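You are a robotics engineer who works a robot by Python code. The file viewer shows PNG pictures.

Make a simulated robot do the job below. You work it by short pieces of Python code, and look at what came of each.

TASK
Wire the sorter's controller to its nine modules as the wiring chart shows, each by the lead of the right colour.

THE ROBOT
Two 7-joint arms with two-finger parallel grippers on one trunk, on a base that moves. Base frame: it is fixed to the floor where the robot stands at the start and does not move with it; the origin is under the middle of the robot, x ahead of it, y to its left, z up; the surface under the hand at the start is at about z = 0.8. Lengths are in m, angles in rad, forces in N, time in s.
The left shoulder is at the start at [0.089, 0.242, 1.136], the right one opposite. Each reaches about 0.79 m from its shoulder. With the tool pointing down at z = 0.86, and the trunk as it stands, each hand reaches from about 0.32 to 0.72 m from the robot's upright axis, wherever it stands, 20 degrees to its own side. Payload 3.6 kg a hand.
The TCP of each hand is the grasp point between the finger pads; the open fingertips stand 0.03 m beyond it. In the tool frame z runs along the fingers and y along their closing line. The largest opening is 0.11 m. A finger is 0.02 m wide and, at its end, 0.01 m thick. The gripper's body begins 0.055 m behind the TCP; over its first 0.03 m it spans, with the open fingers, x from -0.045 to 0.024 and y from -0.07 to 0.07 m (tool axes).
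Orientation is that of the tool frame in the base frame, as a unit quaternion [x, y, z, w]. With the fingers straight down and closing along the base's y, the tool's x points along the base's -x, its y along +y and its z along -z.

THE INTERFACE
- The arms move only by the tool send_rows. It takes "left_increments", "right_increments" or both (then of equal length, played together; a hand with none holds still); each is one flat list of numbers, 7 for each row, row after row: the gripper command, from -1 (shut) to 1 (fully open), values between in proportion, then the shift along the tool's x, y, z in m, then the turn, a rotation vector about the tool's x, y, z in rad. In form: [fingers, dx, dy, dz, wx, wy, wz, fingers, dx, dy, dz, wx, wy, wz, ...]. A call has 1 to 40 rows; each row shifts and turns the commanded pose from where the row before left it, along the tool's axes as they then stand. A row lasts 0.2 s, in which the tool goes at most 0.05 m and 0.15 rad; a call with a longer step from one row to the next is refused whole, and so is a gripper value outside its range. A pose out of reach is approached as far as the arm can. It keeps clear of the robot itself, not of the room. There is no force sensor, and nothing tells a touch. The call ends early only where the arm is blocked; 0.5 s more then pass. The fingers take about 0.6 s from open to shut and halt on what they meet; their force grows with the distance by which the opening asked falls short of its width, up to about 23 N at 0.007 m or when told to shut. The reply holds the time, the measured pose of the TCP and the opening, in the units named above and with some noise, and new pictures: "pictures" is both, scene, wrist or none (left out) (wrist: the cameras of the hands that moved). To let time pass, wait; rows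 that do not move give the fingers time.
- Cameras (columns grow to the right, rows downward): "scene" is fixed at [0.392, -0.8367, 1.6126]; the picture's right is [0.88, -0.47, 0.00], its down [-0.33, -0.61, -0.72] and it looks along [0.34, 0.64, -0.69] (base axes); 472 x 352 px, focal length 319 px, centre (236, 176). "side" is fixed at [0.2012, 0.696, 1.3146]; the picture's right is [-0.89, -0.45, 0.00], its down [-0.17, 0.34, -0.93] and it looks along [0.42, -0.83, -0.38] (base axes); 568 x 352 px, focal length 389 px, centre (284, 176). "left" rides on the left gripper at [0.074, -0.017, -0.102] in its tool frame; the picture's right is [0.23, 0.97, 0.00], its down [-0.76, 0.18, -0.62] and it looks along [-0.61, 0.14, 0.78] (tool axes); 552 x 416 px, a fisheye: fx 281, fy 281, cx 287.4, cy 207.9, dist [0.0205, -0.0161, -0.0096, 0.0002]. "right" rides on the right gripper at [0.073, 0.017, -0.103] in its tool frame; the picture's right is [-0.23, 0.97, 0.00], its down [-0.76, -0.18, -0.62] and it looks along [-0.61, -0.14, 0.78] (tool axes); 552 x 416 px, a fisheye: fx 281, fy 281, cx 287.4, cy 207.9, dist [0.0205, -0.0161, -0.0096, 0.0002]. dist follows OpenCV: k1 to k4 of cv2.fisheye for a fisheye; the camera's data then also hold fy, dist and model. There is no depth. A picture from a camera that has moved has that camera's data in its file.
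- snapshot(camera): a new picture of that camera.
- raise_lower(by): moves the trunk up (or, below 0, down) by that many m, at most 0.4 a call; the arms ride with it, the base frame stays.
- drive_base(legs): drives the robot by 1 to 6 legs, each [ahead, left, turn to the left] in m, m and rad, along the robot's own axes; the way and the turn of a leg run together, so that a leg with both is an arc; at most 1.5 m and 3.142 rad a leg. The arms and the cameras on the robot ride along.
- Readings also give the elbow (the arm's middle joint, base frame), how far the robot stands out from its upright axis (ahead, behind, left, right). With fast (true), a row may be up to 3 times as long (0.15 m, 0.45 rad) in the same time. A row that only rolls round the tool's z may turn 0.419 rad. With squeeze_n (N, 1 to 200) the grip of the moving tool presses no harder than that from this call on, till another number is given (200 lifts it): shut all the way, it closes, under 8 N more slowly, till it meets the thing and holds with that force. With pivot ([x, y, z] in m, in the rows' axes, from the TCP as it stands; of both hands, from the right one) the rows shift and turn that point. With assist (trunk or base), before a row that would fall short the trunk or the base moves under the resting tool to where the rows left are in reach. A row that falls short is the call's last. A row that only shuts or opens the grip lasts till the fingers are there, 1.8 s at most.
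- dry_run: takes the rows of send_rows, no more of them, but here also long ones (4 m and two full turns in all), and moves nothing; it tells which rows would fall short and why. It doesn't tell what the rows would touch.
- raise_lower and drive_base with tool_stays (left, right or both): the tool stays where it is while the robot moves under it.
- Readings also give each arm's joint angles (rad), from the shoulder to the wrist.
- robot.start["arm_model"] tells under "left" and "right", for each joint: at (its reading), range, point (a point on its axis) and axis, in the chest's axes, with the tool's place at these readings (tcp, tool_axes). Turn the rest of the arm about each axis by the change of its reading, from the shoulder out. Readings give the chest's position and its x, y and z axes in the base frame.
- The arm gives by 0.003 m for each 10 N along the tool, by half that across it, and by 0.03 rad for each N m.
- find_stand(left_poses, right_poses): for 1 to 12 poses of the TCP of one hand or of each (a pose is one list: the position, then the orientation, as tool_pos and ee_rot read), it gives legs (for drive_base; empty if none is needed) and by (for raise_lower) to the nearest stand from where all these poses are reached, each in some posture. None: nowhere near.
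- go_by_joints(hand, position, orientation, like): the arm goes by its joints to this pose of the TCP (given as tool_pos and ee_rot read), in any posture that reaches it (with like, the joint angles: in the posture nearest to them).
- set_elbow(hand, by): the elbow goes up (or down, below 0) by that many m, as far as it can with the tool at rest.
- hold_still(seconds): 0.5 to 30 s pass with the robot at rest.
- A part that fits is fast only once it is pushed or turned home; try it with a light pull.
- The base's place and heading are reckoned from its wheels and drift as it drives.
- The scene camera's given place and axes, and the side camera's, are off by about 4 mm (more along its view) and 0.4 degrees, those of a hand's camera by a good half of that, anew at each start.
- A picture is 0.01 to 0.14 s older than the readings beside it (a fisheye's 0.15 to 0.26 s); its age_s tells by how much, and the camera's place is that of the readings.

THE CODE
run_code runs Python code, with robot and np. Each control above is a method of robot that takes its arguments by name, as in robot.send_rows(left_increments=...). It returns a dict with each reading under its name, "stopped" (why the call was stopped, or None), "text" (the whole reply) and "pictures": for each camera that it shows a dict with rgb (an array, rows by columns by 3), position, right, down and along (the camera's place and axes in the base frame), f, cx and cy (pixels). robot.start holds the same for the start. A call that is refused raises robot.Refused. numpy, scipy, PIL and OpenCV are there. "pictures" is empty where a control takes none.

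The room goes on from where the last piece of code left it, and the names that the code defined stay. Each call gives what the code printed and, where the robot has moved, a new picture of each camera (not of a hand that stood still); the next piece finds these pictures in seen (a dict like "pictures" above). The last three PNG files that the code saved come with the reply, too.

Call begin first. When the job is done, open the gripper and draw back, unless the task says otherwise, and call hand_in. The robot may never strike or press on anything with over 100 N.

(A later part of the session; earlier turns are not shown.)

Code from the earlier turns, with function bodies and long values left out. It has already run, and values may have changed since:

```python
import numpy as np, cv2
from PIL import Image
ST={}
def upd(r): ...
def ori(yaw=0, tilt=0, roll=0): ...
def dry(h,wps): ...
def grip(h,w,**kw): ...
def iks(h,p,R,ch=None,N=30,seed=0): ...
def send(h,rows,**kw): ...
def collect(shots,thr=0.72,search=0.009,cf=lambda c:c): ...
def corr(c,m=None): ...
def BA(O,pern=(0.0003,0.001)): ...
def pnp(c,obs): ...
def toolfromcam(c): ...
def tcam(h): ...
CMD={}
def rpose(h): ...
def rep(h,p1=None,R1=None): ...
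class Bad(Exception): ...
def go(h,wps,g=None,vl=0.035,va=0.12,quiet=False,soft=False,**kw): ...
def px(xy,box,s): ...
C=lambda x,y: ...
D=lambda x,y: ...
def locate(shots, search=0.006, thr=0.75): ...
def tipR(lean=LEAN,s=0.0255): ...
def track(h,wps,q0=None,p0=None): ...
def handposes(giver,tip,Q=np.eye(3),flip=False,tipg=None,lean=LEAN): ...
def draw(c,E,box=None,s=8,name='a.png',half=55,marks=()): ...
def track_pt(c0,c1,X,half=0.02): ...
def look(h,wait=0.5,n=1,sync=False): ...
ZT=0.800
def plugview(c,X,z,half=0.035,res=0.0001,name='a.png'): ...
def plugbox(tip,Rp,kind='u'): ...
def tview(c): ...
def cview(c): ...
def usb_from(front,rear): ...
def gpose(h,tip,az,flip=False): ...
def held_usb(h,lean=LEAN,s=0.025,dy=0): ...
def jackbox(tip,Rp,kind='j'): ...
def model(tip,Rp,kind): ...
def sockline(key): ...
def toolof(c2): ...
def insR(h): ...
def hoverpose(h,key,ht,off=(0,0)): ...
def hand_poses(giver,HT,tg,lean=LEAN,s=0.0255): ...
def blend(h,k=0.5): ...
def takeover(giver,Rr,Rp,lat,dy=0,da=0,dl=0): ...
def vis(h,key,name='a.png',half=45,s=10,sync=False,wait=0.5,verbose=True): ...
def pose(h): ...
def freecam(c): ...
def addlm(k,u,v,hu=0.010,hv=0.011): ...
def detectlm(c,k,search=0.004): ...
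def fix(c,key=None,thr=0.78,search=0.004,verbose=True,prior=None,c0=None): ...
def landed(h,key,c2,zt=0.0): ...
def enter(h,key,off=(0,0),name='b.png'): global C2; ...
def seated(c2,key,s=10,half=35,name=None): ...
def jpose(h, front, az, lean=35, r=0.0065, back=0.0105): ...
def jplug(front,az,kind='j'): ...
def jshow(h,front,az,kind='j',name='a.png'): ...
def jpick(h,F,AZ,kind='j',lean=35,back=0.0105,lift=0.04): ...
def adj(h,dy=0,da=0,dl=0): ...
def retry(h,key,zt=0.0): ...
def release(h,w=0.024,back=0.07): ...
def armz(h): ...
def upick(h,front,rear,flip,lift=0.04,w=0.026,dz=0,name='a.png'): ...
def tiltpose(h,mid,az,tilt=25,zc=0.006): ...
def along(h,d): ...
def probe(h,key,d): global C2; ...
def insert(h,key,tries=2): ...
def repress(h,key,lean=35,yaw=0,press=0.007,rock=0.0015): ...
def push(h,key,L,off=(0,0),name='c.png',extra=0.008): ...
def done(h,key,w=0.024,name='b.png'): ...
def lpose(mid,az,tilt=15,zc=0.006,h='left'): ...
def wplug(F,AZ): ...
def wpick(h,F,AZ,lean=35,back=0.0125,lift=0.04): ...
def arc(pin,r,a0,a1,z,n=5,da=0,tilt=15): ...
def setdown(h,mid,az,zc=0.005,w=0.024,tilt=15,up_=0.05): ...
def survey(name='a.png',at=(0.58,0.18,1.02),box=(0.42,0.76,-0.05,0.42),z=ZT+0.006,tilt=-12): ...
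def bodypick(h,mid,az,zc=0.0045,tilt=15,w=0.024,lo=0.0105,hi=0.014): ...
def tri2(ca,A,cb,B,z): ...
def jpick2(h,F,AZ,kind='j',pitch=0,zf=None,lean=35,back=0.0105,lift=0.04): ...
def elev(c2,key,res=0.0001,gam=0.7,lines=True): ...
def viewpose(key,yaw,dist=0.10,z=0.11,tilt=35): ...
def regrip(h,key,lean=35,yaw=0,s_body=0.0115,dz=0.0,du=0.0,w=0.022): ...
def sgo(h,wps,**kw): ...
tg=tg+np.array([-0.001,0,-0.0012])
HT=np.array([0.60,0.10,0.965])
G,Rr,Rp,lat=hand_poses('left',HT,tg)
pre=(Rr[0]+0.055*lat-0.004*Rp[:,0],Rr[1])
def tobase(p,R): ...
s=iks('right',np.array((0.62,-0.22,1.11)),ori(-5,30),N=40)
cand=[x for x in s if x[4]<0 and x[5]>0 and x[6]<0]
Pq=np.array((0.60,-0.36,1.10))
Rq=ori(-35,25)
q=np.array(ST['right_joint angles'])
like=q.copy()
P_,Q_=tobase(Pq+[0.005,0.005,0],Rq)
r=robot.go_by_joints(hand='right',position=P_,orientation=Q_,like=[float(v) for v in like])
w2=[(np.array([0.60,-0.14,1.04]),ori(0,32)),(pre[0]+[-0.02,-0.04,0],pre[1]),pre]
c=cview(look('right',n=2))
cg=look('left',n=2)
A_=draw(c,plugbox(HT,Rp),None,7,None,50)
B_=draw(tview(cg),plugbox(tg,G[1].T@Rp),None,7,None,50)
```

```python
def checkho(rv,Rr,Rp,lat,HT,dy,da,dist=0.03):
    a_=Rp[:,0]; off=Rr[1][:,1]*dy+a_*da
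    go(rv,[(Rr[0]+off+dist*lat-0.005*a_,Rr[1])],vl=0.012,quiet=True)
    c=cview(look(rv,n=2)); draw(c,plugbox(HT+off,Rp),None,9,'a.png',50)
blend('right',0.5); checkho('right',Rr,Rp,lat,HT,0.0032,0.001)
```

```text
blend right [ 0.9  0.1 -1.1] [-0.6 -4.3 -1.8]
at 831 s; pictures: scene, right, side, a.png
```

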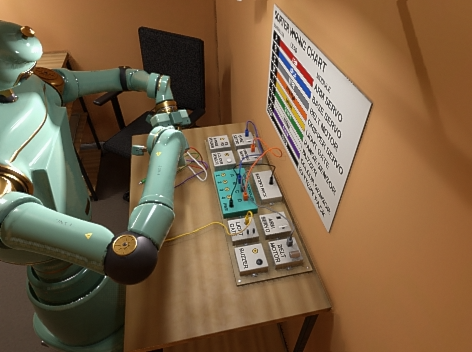

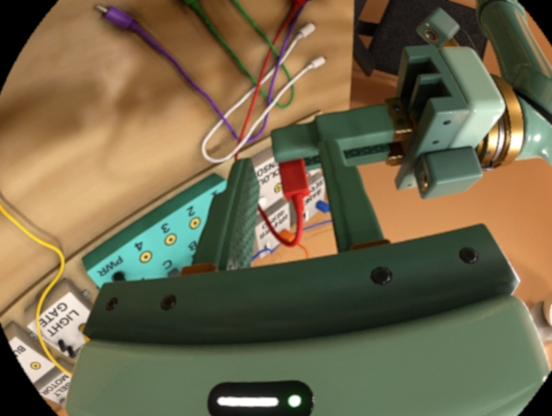

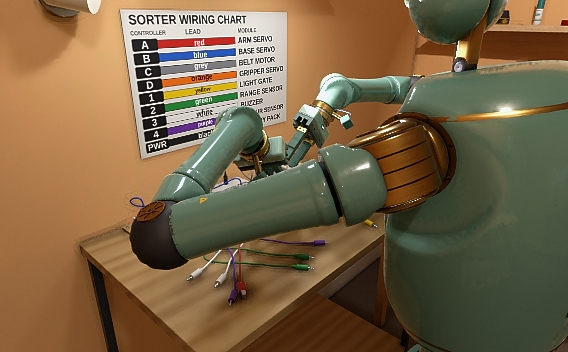

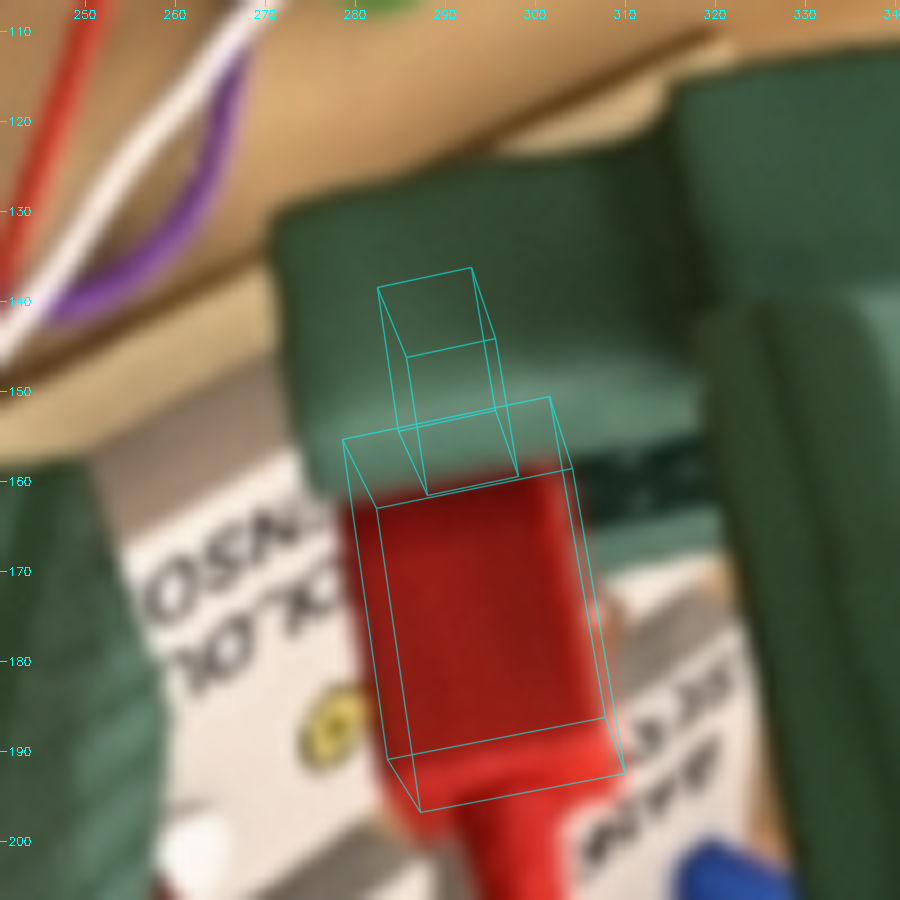

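```python
cr,cg=takeover('left',Rr,Rp,lat,0.0026,-0.0005)
```

```text
receiver width 0.0148
at 837 s; pictures: scene, right, left, side, a.png
```

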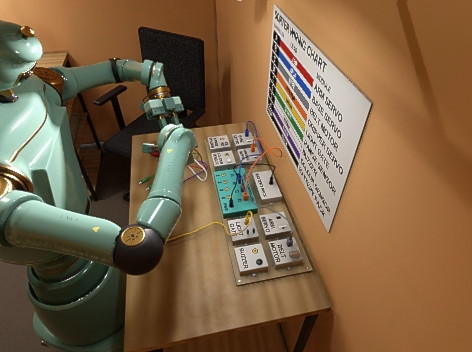

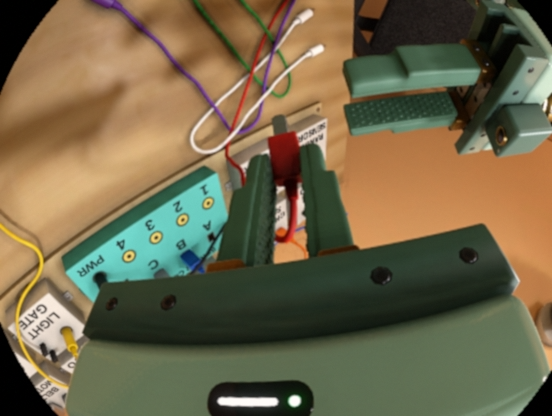

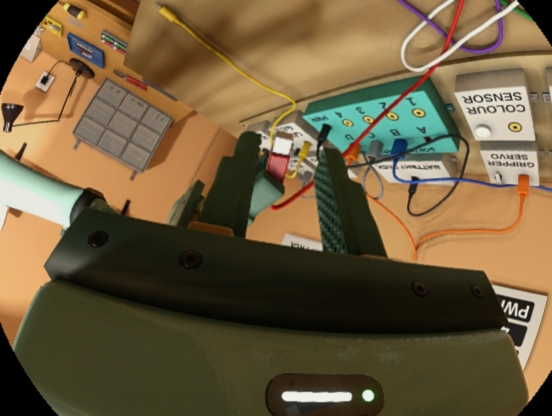

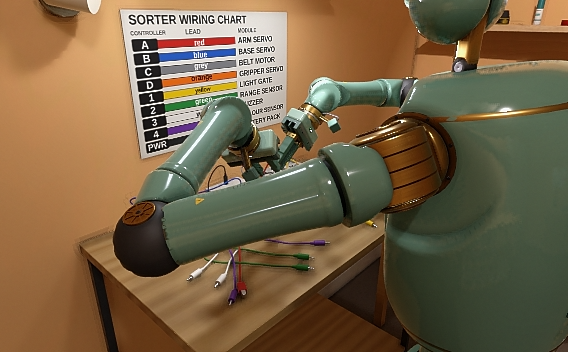

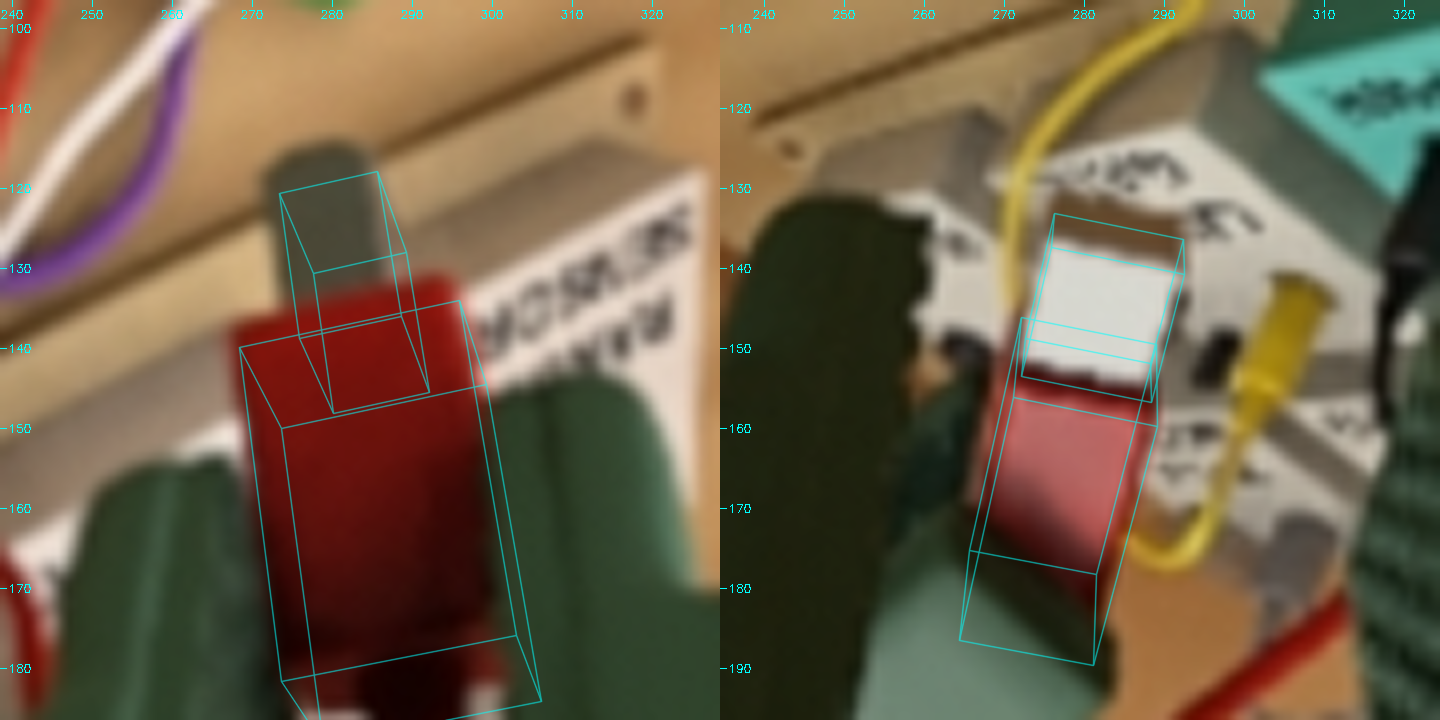

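```python
adj('right',dy=-0.0004,da=0.0016)
p,R=pose('left')
sgo('left',[(p+[0,0.06,0.03],R),(np.array([0.58,0.33,1.03]),ori(-20,0))],quiet=True)
sgo('right',[(np.array([0.66,0.085,0.99]),ori(5,35)),hoverpose('right','A',0.035,(-0.035,0))])
d,c2=vis('right','A',half=90,s=5,sync=True)
```

```text
right p=[0.7331 0.0937 0.9263] w=0.0148 q=[ 1.93 -0.05 -1.98  1.36 -2.35  1.35 -1.93] err mm=[-0.9  0.1  1.5] deg=[-0.4 -0.2  0. ]
  pnp n=20 rms 0.07 rot [-3.  2. -0.] | tip [-34.8   1.2  36.4] cmd [-35.   0.  35.] read [-35.7   1.7  35.8] w 0.0148
at 844 s; pictures: scene, right, left, side, a.png
```

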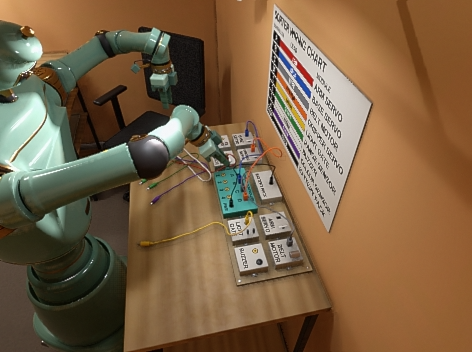

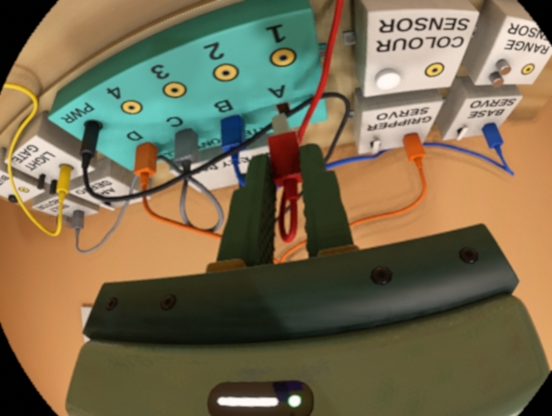

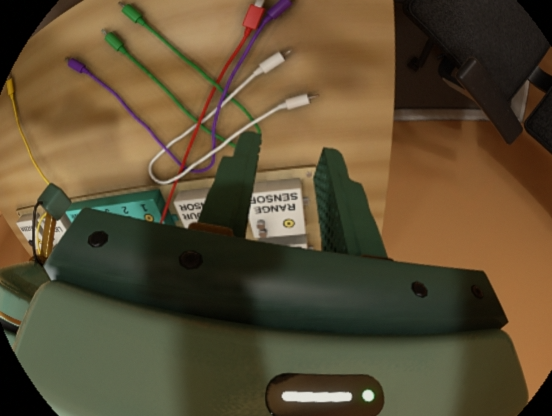

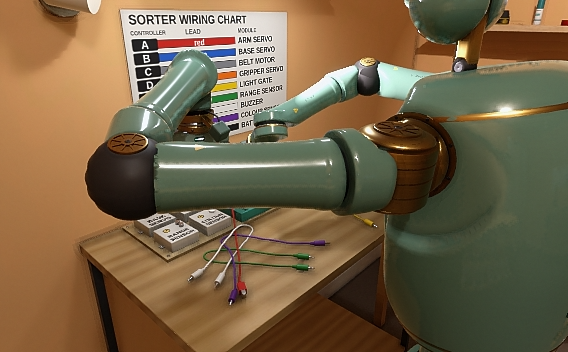

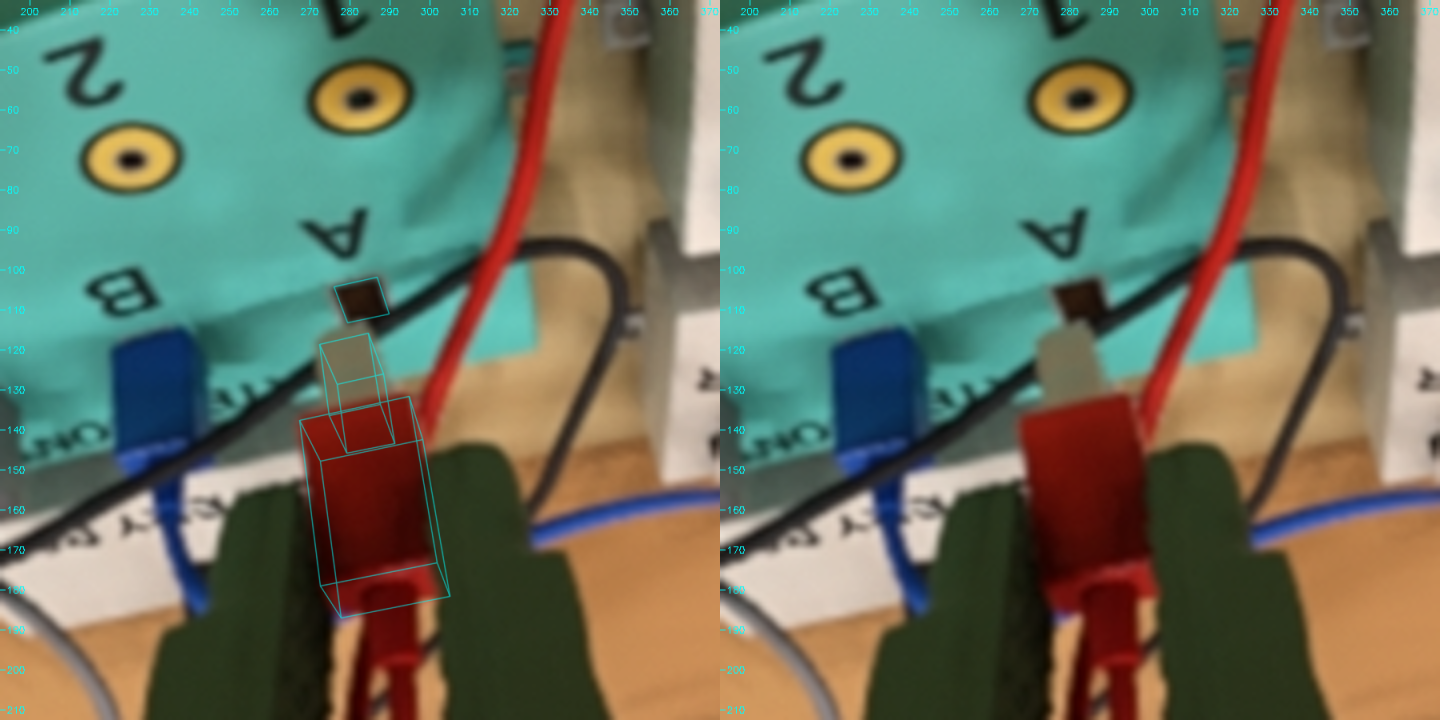

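```python
adj('right',da=0.0005)
sgo('right',[hoverpose('right','A',0.004,(-0.032,0)),hoverpose('right','A',0.003,(0.009,0)),hoverpose('right','A',0.004,(0,0))],vl=0.008)
d,c2=vis('right','A',half=60,s=8,sync=True)
```

```text
right p=[0.7696 0.0932 0.8915] w=0.0148 q=[ 1.83 -0.09 -1.99  1.15 -2.33  1.25 -2.01] err mm=[ 0.7 -0.5 -2.8] deg=[0.  0.1 0.1]
  pnp n=16 rms 0.08 rot [-0.  1. -0.] | tip [ 1.3 -0.4  1.9] cmd [0. 0. 4.] read [-0.9 -0.1  1.2] w 0.0148
at 847 s; pictures: scene, right, side, a.png
```

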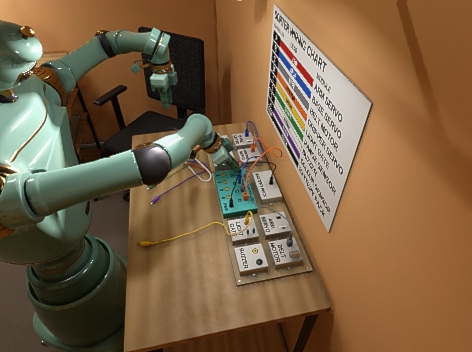

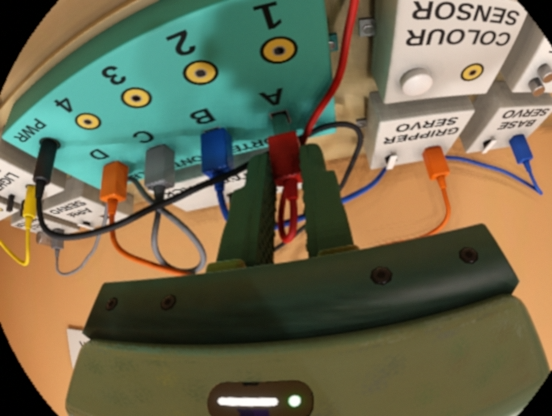

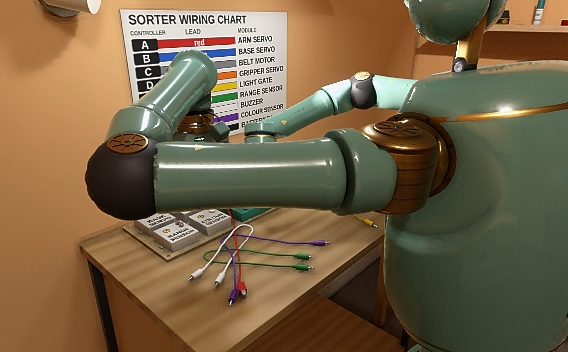

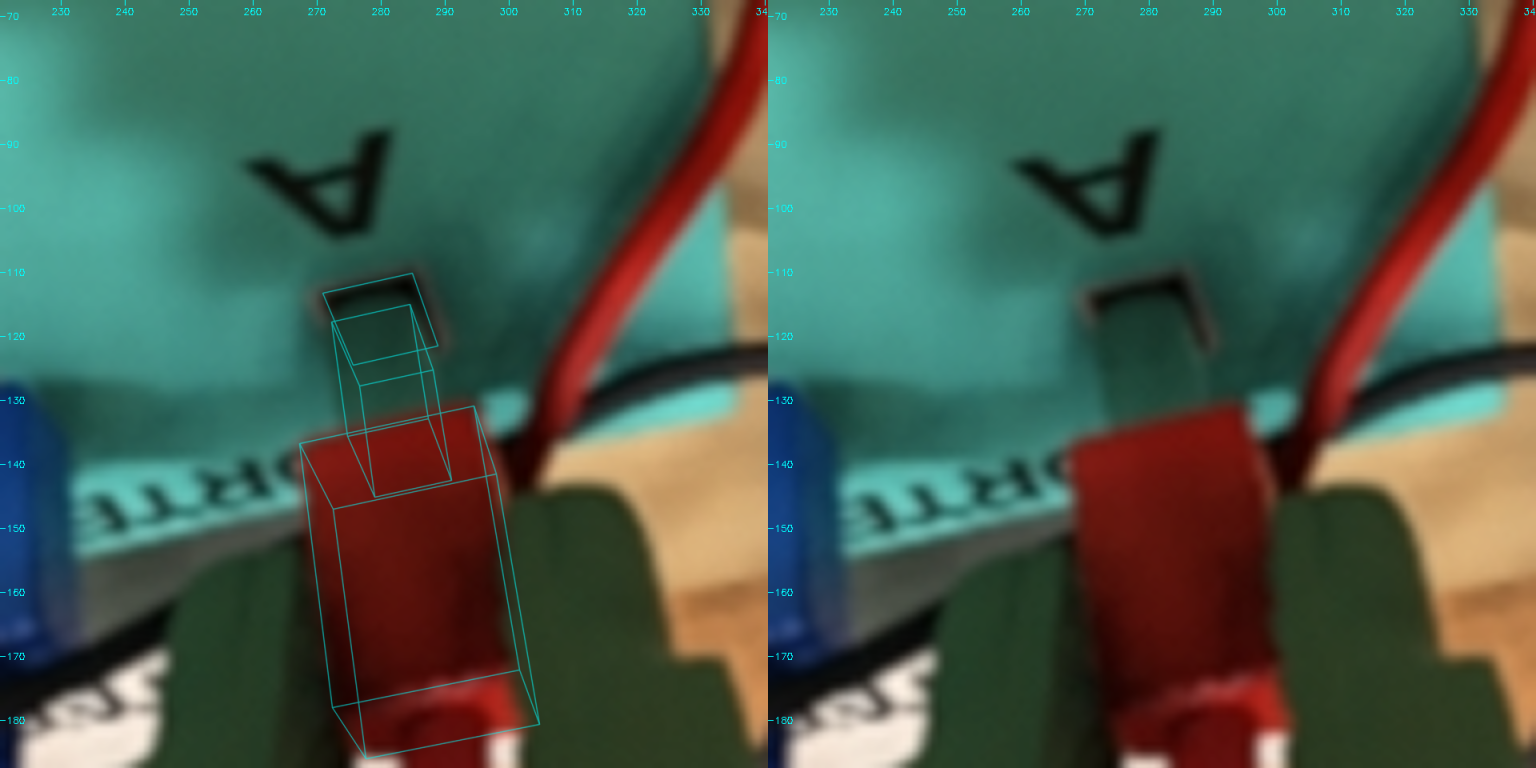

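```python
ok=insert('right','A'); print(ok)
```

```text
pnp n=16 rms 0.08 rot [-1.  1. -0.] | tip [0.6 0.3 3.9] cmd [0. 0. 4.] read [-1.   1.8  4.1] w 0.0148
  pnp n=17 rms 0.07 rot [-1.  1. -0.] | tip [-0.5  0.1  3.5] cmd [0. 0. 3.] read [-2.7  0.5  3.2] w 0.0148
  pnp n=19 rms 0.07 rot [-4.  0. -1.] | tip [ 0.8 -0.1 -4.2] cmd [ 0.   0.  -4.5] read [ 0.5 -0.5 -4.3] w 0.0148
  pnp n=19 rms 0.07 rot [-5.  1. -1.] | tip [ 0.9 -0.1 -6.4] cmd [ 0.  0. -9.] read [-0.3  0.  -6.4] w 0.0148
  pnp n=19 rms 0.08 rot [-7. -2. -3.] | tip [ 1.1 -0.1 -7.6] cmd [  0.6  -0.1 -13. ] read [ 0.   0.1 -7.5] w 0.0148
  pnp n=19 rms 0.10 rot [-7.  1. -1.] | tip [  1.1  -0.1 -11.9] cmd [  0.8  -0.  -17. ] read [ -0.3  -0.8 -11.9] w 0.0148
  pnp n=19 rms 0.09 rot [-12.   2.   0.] | tip [  1.2  -0.1 -12.1] cmd [  0.8  -0.1 -20. ] read [ -0.7  -0.6 -12.8] w 0.0148
  pnp n=19 rms 0.07 rot [ 3. -0. -1.] | tip [  1.1  -0.1 -12. ] cmd [  0.8  -0.1 -10.5] read [ -0.   -0.7 -13. ] w 0.0148
  pnp n=19 rms 0.07 rot [-11.   2.  -1.] | tip [  1.1  -0.1 -12.1] cmd [  0.8  -0.1 -20.1] read [ -0.3   0.1 -13.1] w 0.0148
pushed to -12.1, light pull -12.0, pressed again -12.1, corrected depth -11.3
True
at 862 s; pictures: scene, right, side, b.png, c.png
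```

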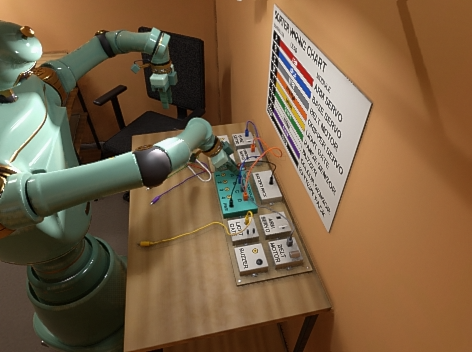

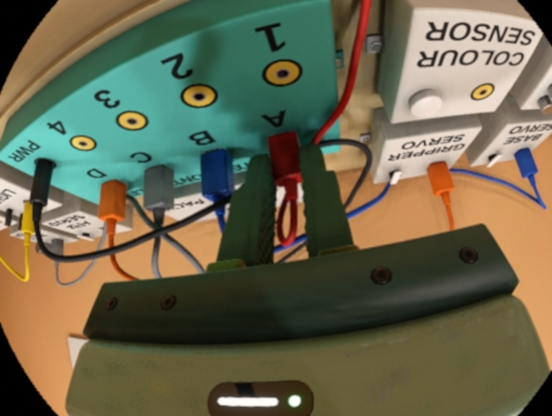

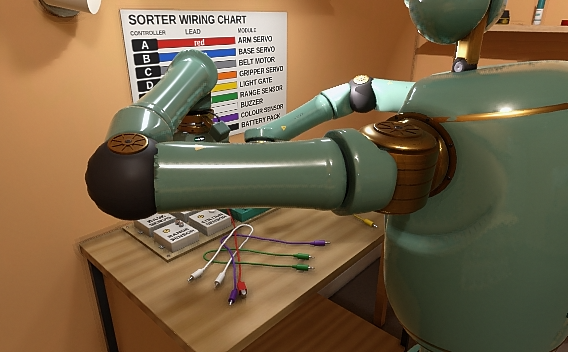

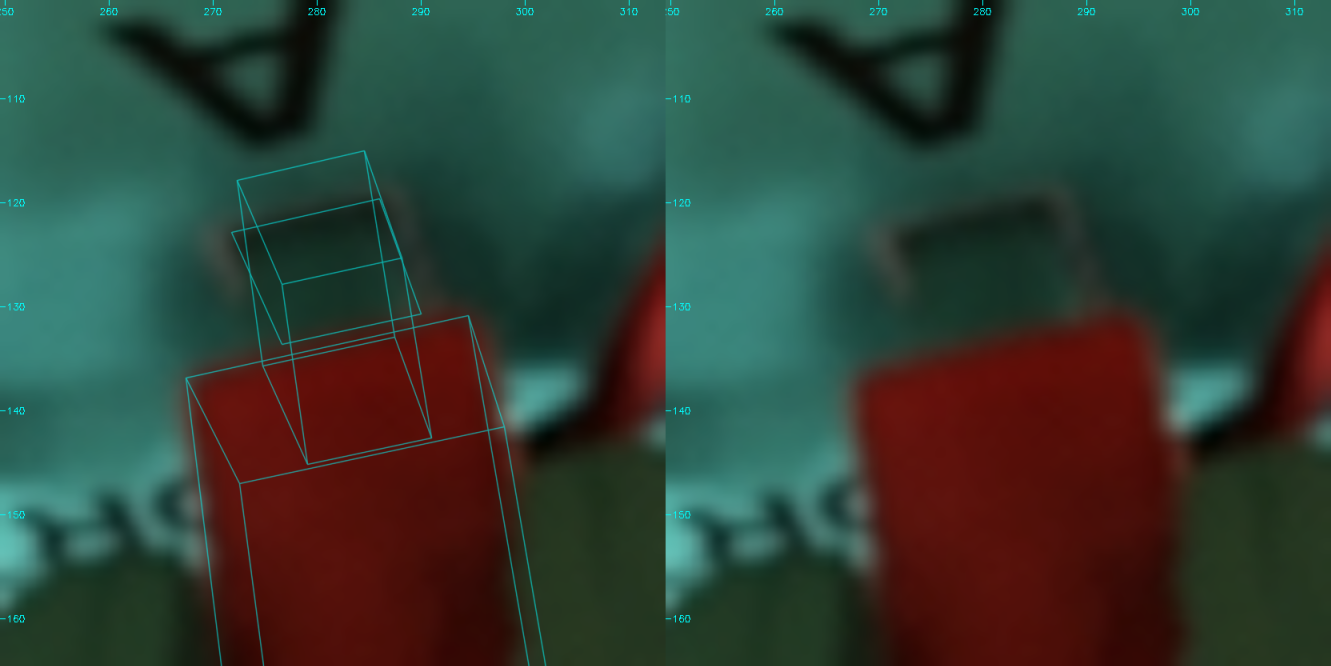

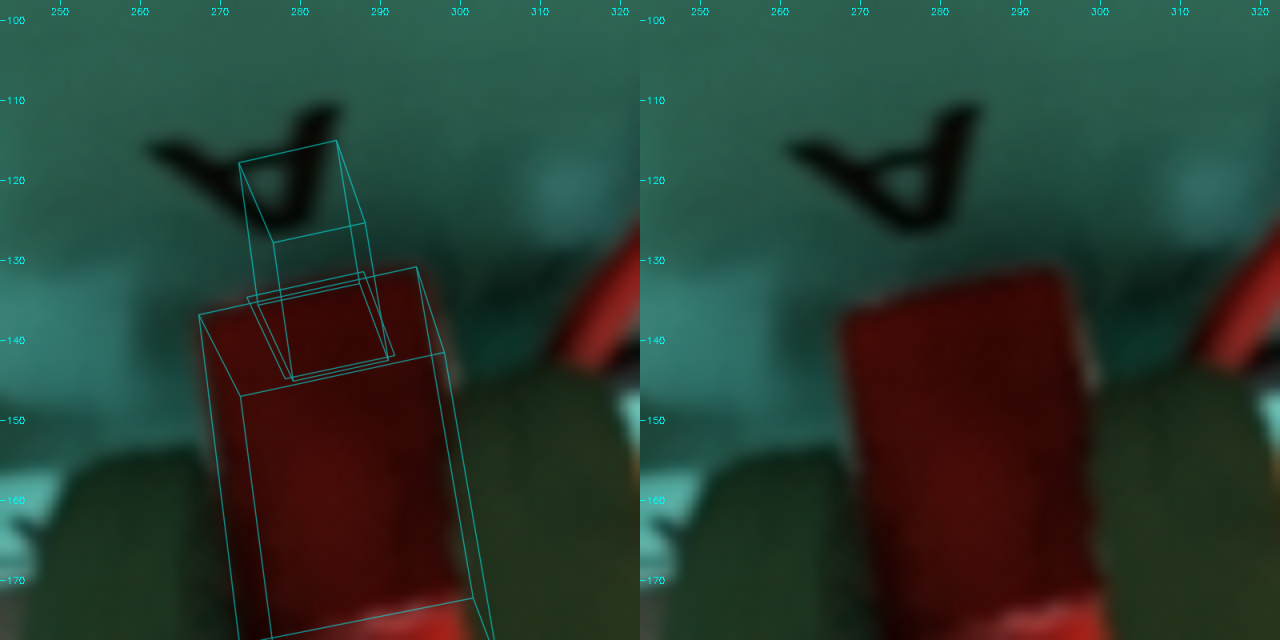

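```python
c2=done('right','A')
Image.fromarray(np.hstack([elev(c2,k) for k in('A','B','C','D','PWR')])).save('b.png')
sgo('right',[(np.array([0.64,0.0,1.0]),ori(0,35)),(np.array([0.62,-0.22,1.05]),ori(-5,30))],quiet=True)
c=survey()
```

```text
pnp n=18 rms 0.05 rot [ 1. -0. -2.] |
at 871 s; pictures: scene, right, left, side, b.png, a.png
```

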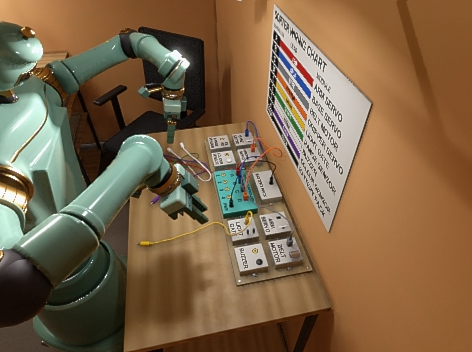

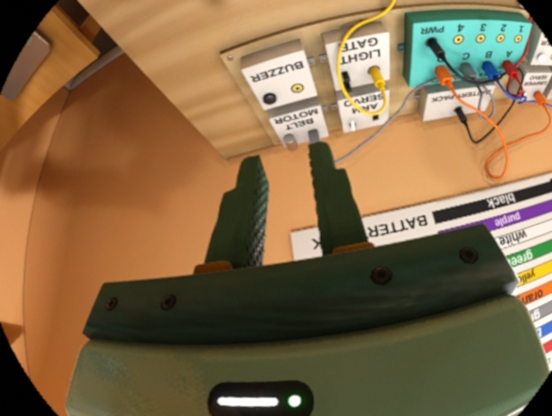

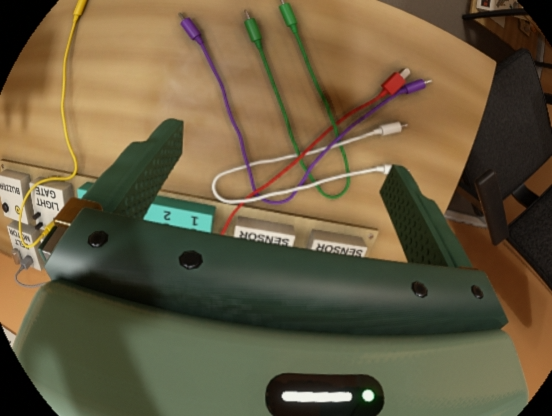

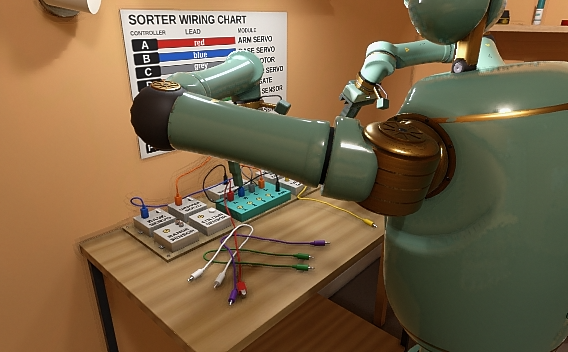

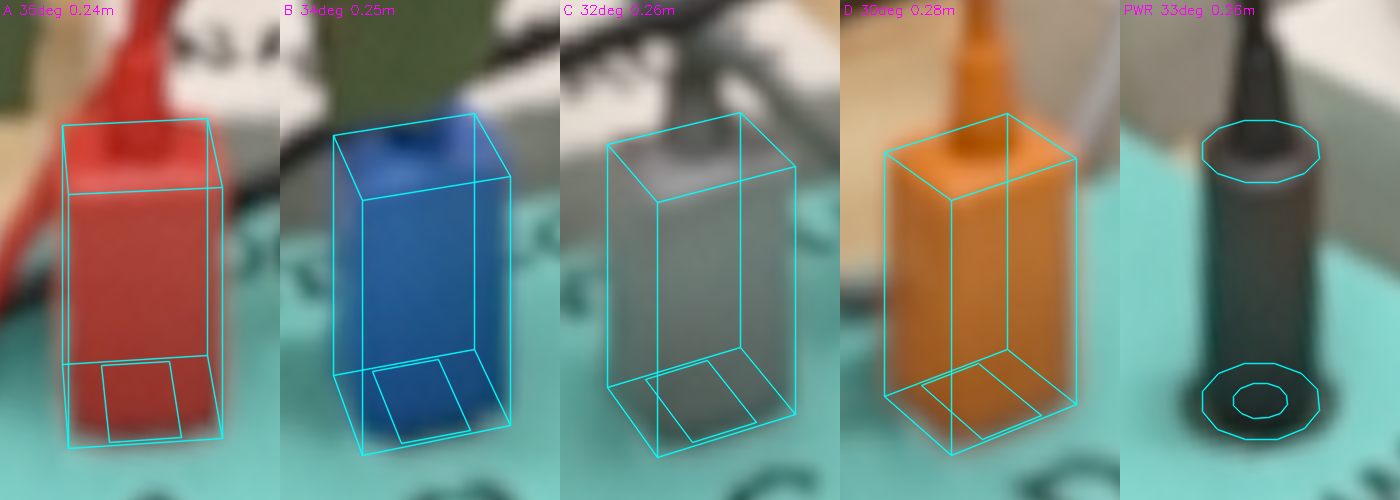

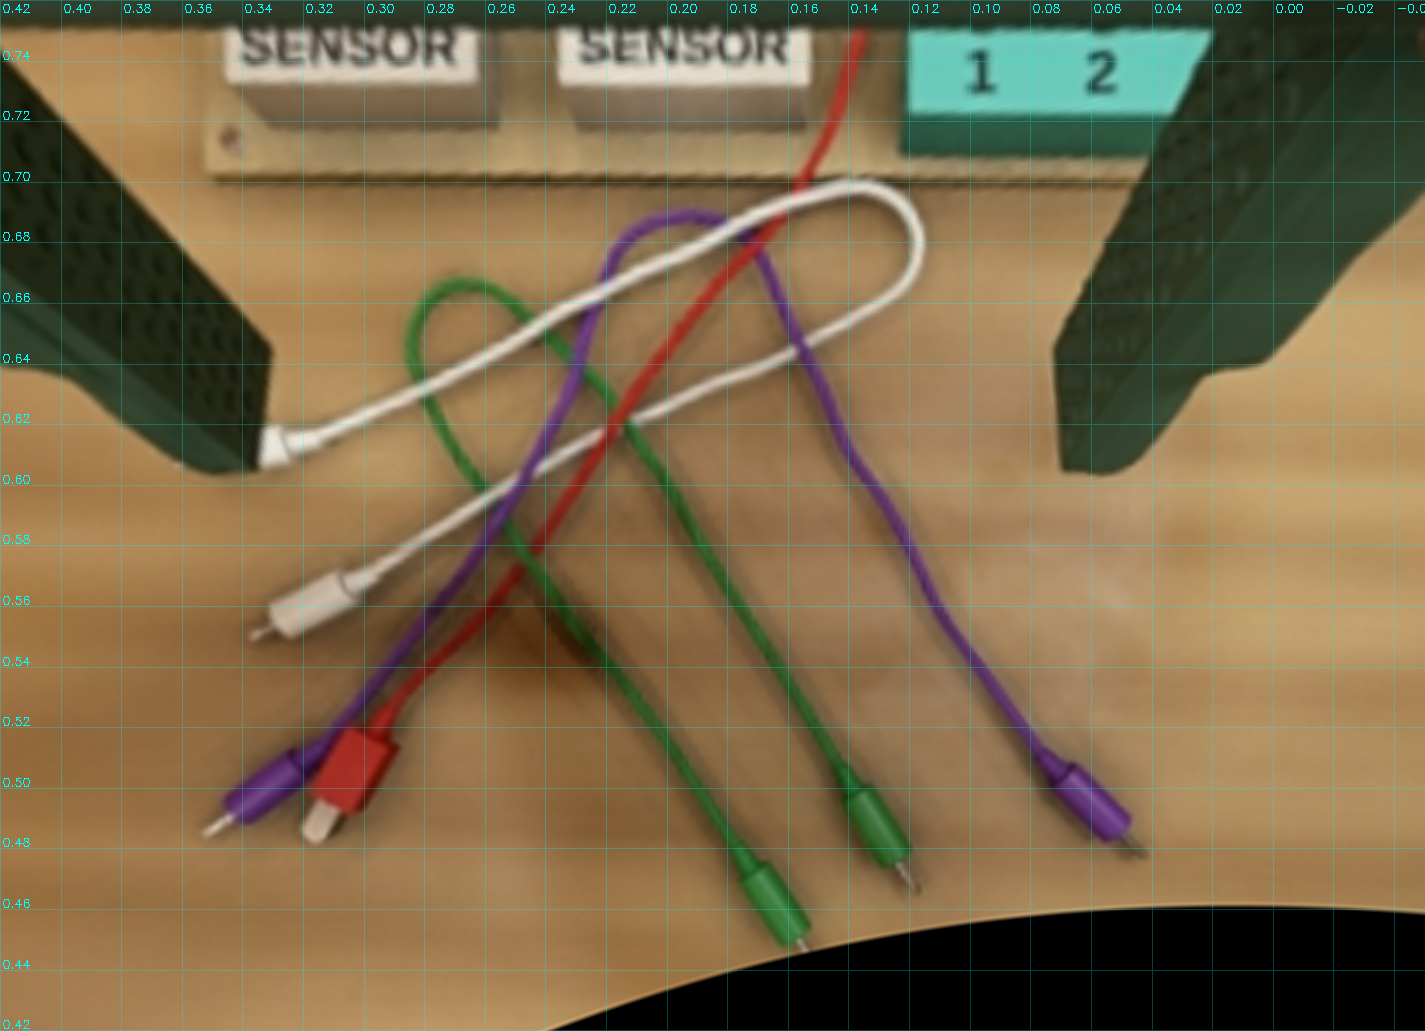

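```python
p1,R1=lpose((0.607,0.342),103,tilt=10)
grip('left',0.04)
sgo('left',[(np.array([0.60,0.29,0.95]),ori(-50,-10)),(p1+[0,0,0.045],R1)]); blend('left')
c=cview(look('left',n=2)); plugview(c,(0.61,0.34),ZT+0.0063)
```

```text
left p=[0.6059 0.3375 0.8791] w=0.0400 q=[ 1.24  0.92 -1.12  1.9   2.07 -2.34  0.4 ] err mm=[-1.1  0.9 -1.4] deg=[-0.1  0.3 -0.3]
  blend left [-0.7  1.3 -1.8] [ 0.1  3.9 -0.3]
at 875 s; pictures: scene, left, side, a.png
```

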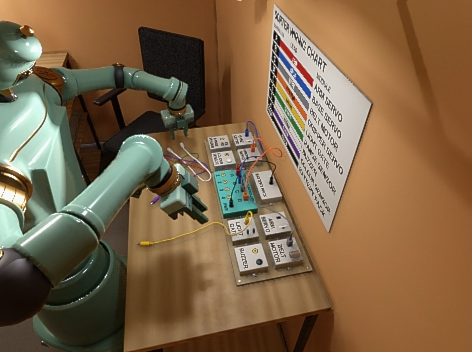

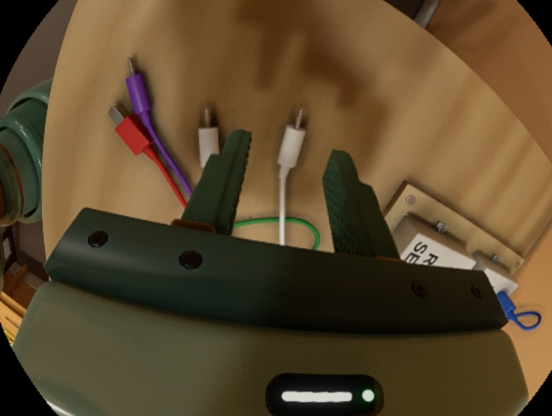

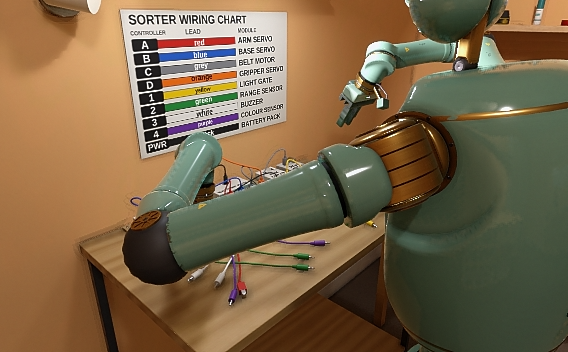

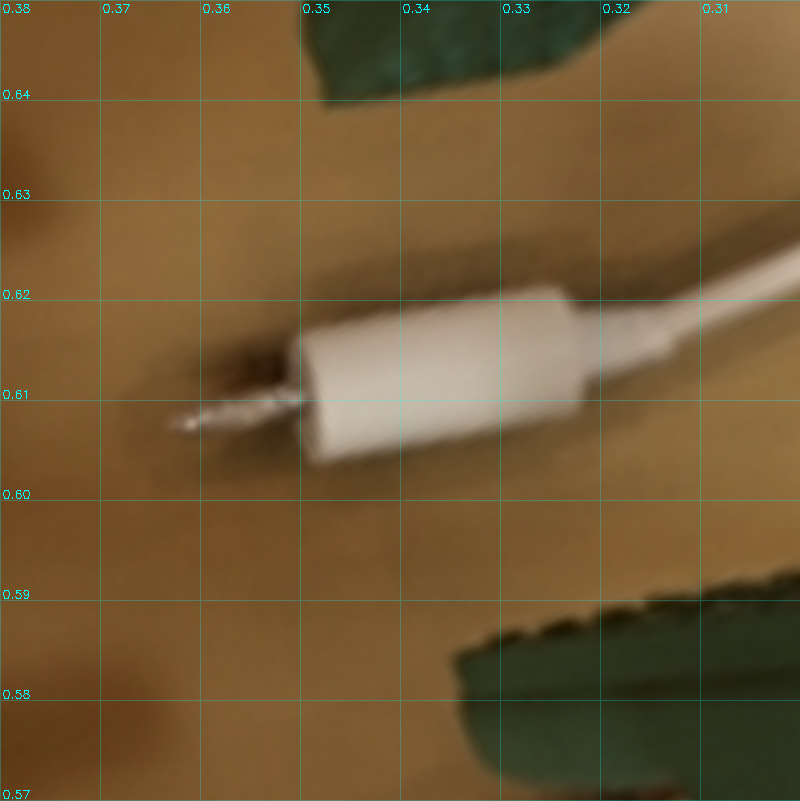

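```python
def lp(mid,az,dz,tilt=15):
    p,R=lpose(mid,az,tilt); return p+[0,0,dz],R
ws=[lp((0.612,0.31),105,0.08,10),lp((0.61,0.22),135,0.20,10),lp((0.61,0.10),180,0.23,10),lp((0.58,0.0),210,0.16),lp((0.52,-0.025),212,0.07)]
print(dry('left',[lpose((0.6127,0.336),101.5,10,0.004)]+ws+[lpose((0.50,-0.025),212)])[:300])
print(pose('right')[0])
sgo('right',[(np.array([0.61,-0.33,1.08]),ori(-25,28))],quiet=True)
p1,R1=bodypick('left',(0.6127,0.336),101.5,zc=0.004,tilt=10)
sgo('left',ws,vl=0.025)
```

```text
every row is in reach
[ 0.62 -0.22  1.05]
width 0.0119
left p=[ 0.5257 -0.0231  0.9038] w=0.0119 q=[ 1.86  0.1  -1.82  1.68  2.28 -1.41  2.45] err mm=[-1.6 -1.2 -1.2] deg=[ 0.  -0.  -0.4]
at 886 s; pictures: scene, right, left, side
```

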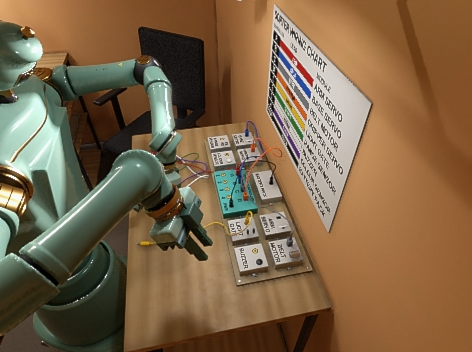

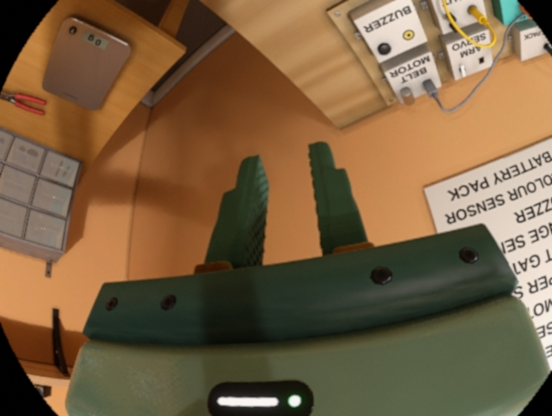

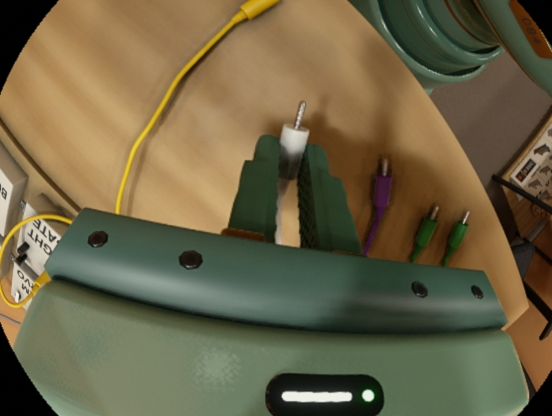

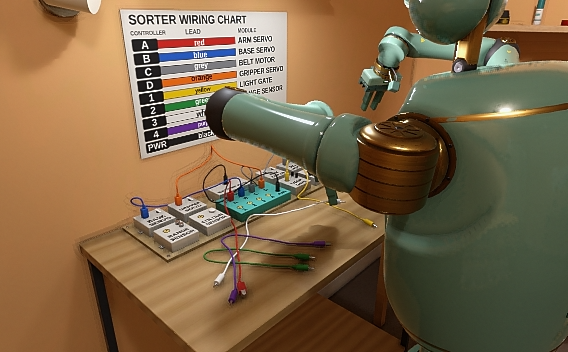

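```python
setdown('left',(0.50,-0.025),212,zc=0.007,w=0.03)
c=survey(at=(0.58,0.16,1.03),box=(0.42,0.76,-0.10,0.40))
```

```text
blend left [-0.9  1.2 -0.4] [ 0.2 -4.1  3.4]
at 896 s; pictures: scene, left, side, a.png
```

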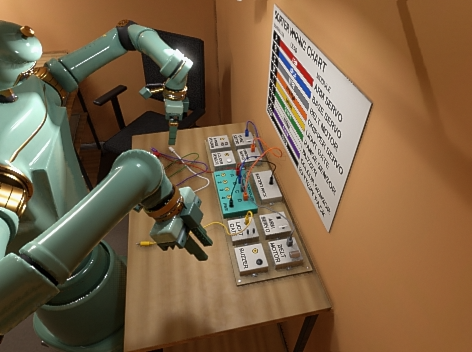

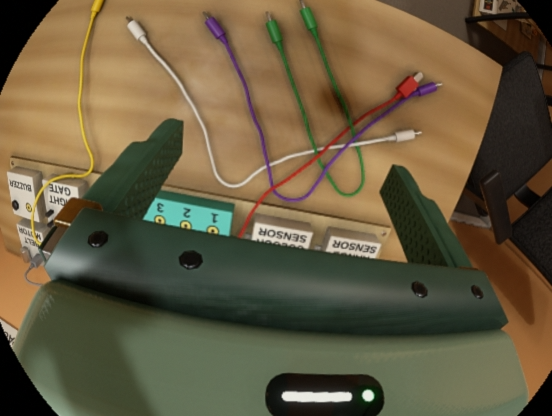

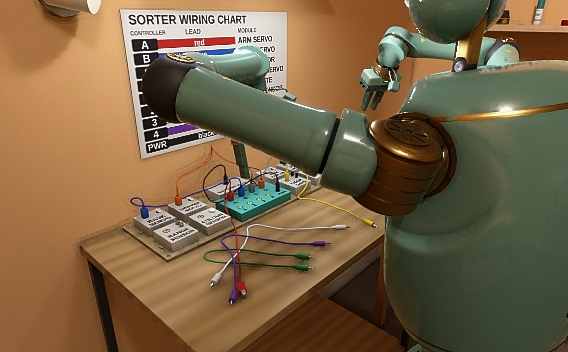

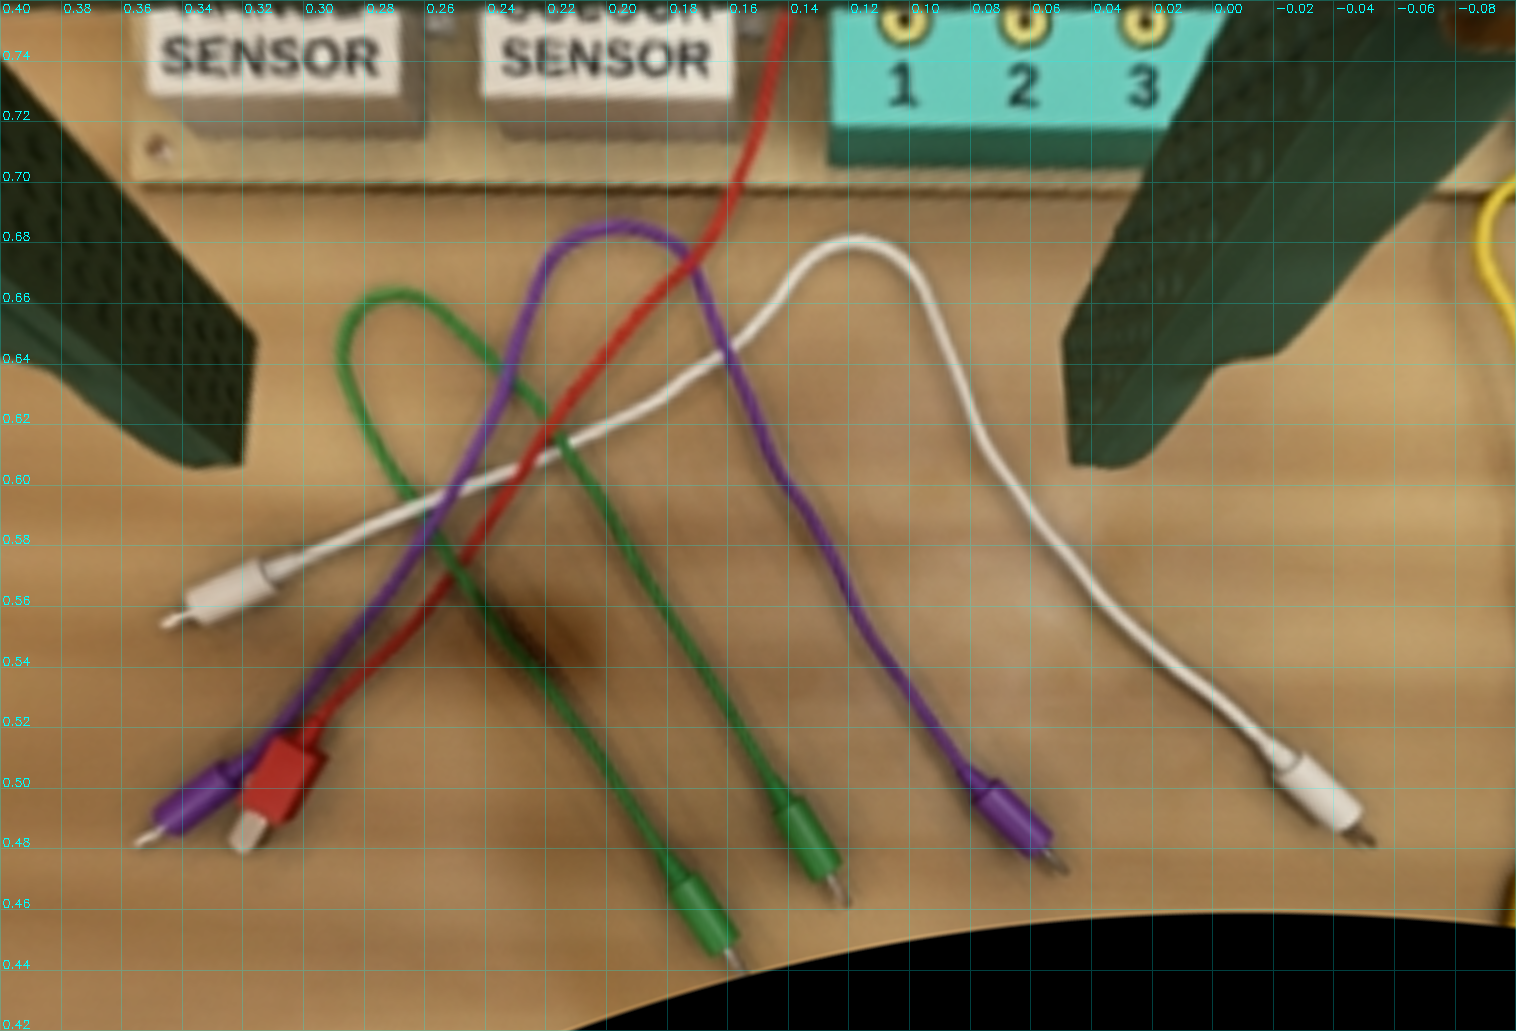

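```python
p1,R1=lpose((0.495,0.338),125,tilt=15)
grip('left',0.05)
sgo('left',[(np.array([0.54,0.28,0.95]),ori(-40,-15)),(p1+[0,0,0.04],R1)]); blend('left')
c=cview(look('left',n=2)); plugview(c,(0.50,0.33),ZT+0.0063,half=0.04)
```

```text
left p=[0.5024 0.328  0.8769] w=0.0497 q=[ 1.57  1.08 -1.62  2.24  2.14 -2.12  0.94] err mm=[ 3.9 -3.   1.9] deg=[-0.2  0.  -0.2]
  blend left [ 4.9 -2.6  1.8] [-0.8  2.2 -1.9]
at 900 s; pictures: scene, left, side, a.png
```

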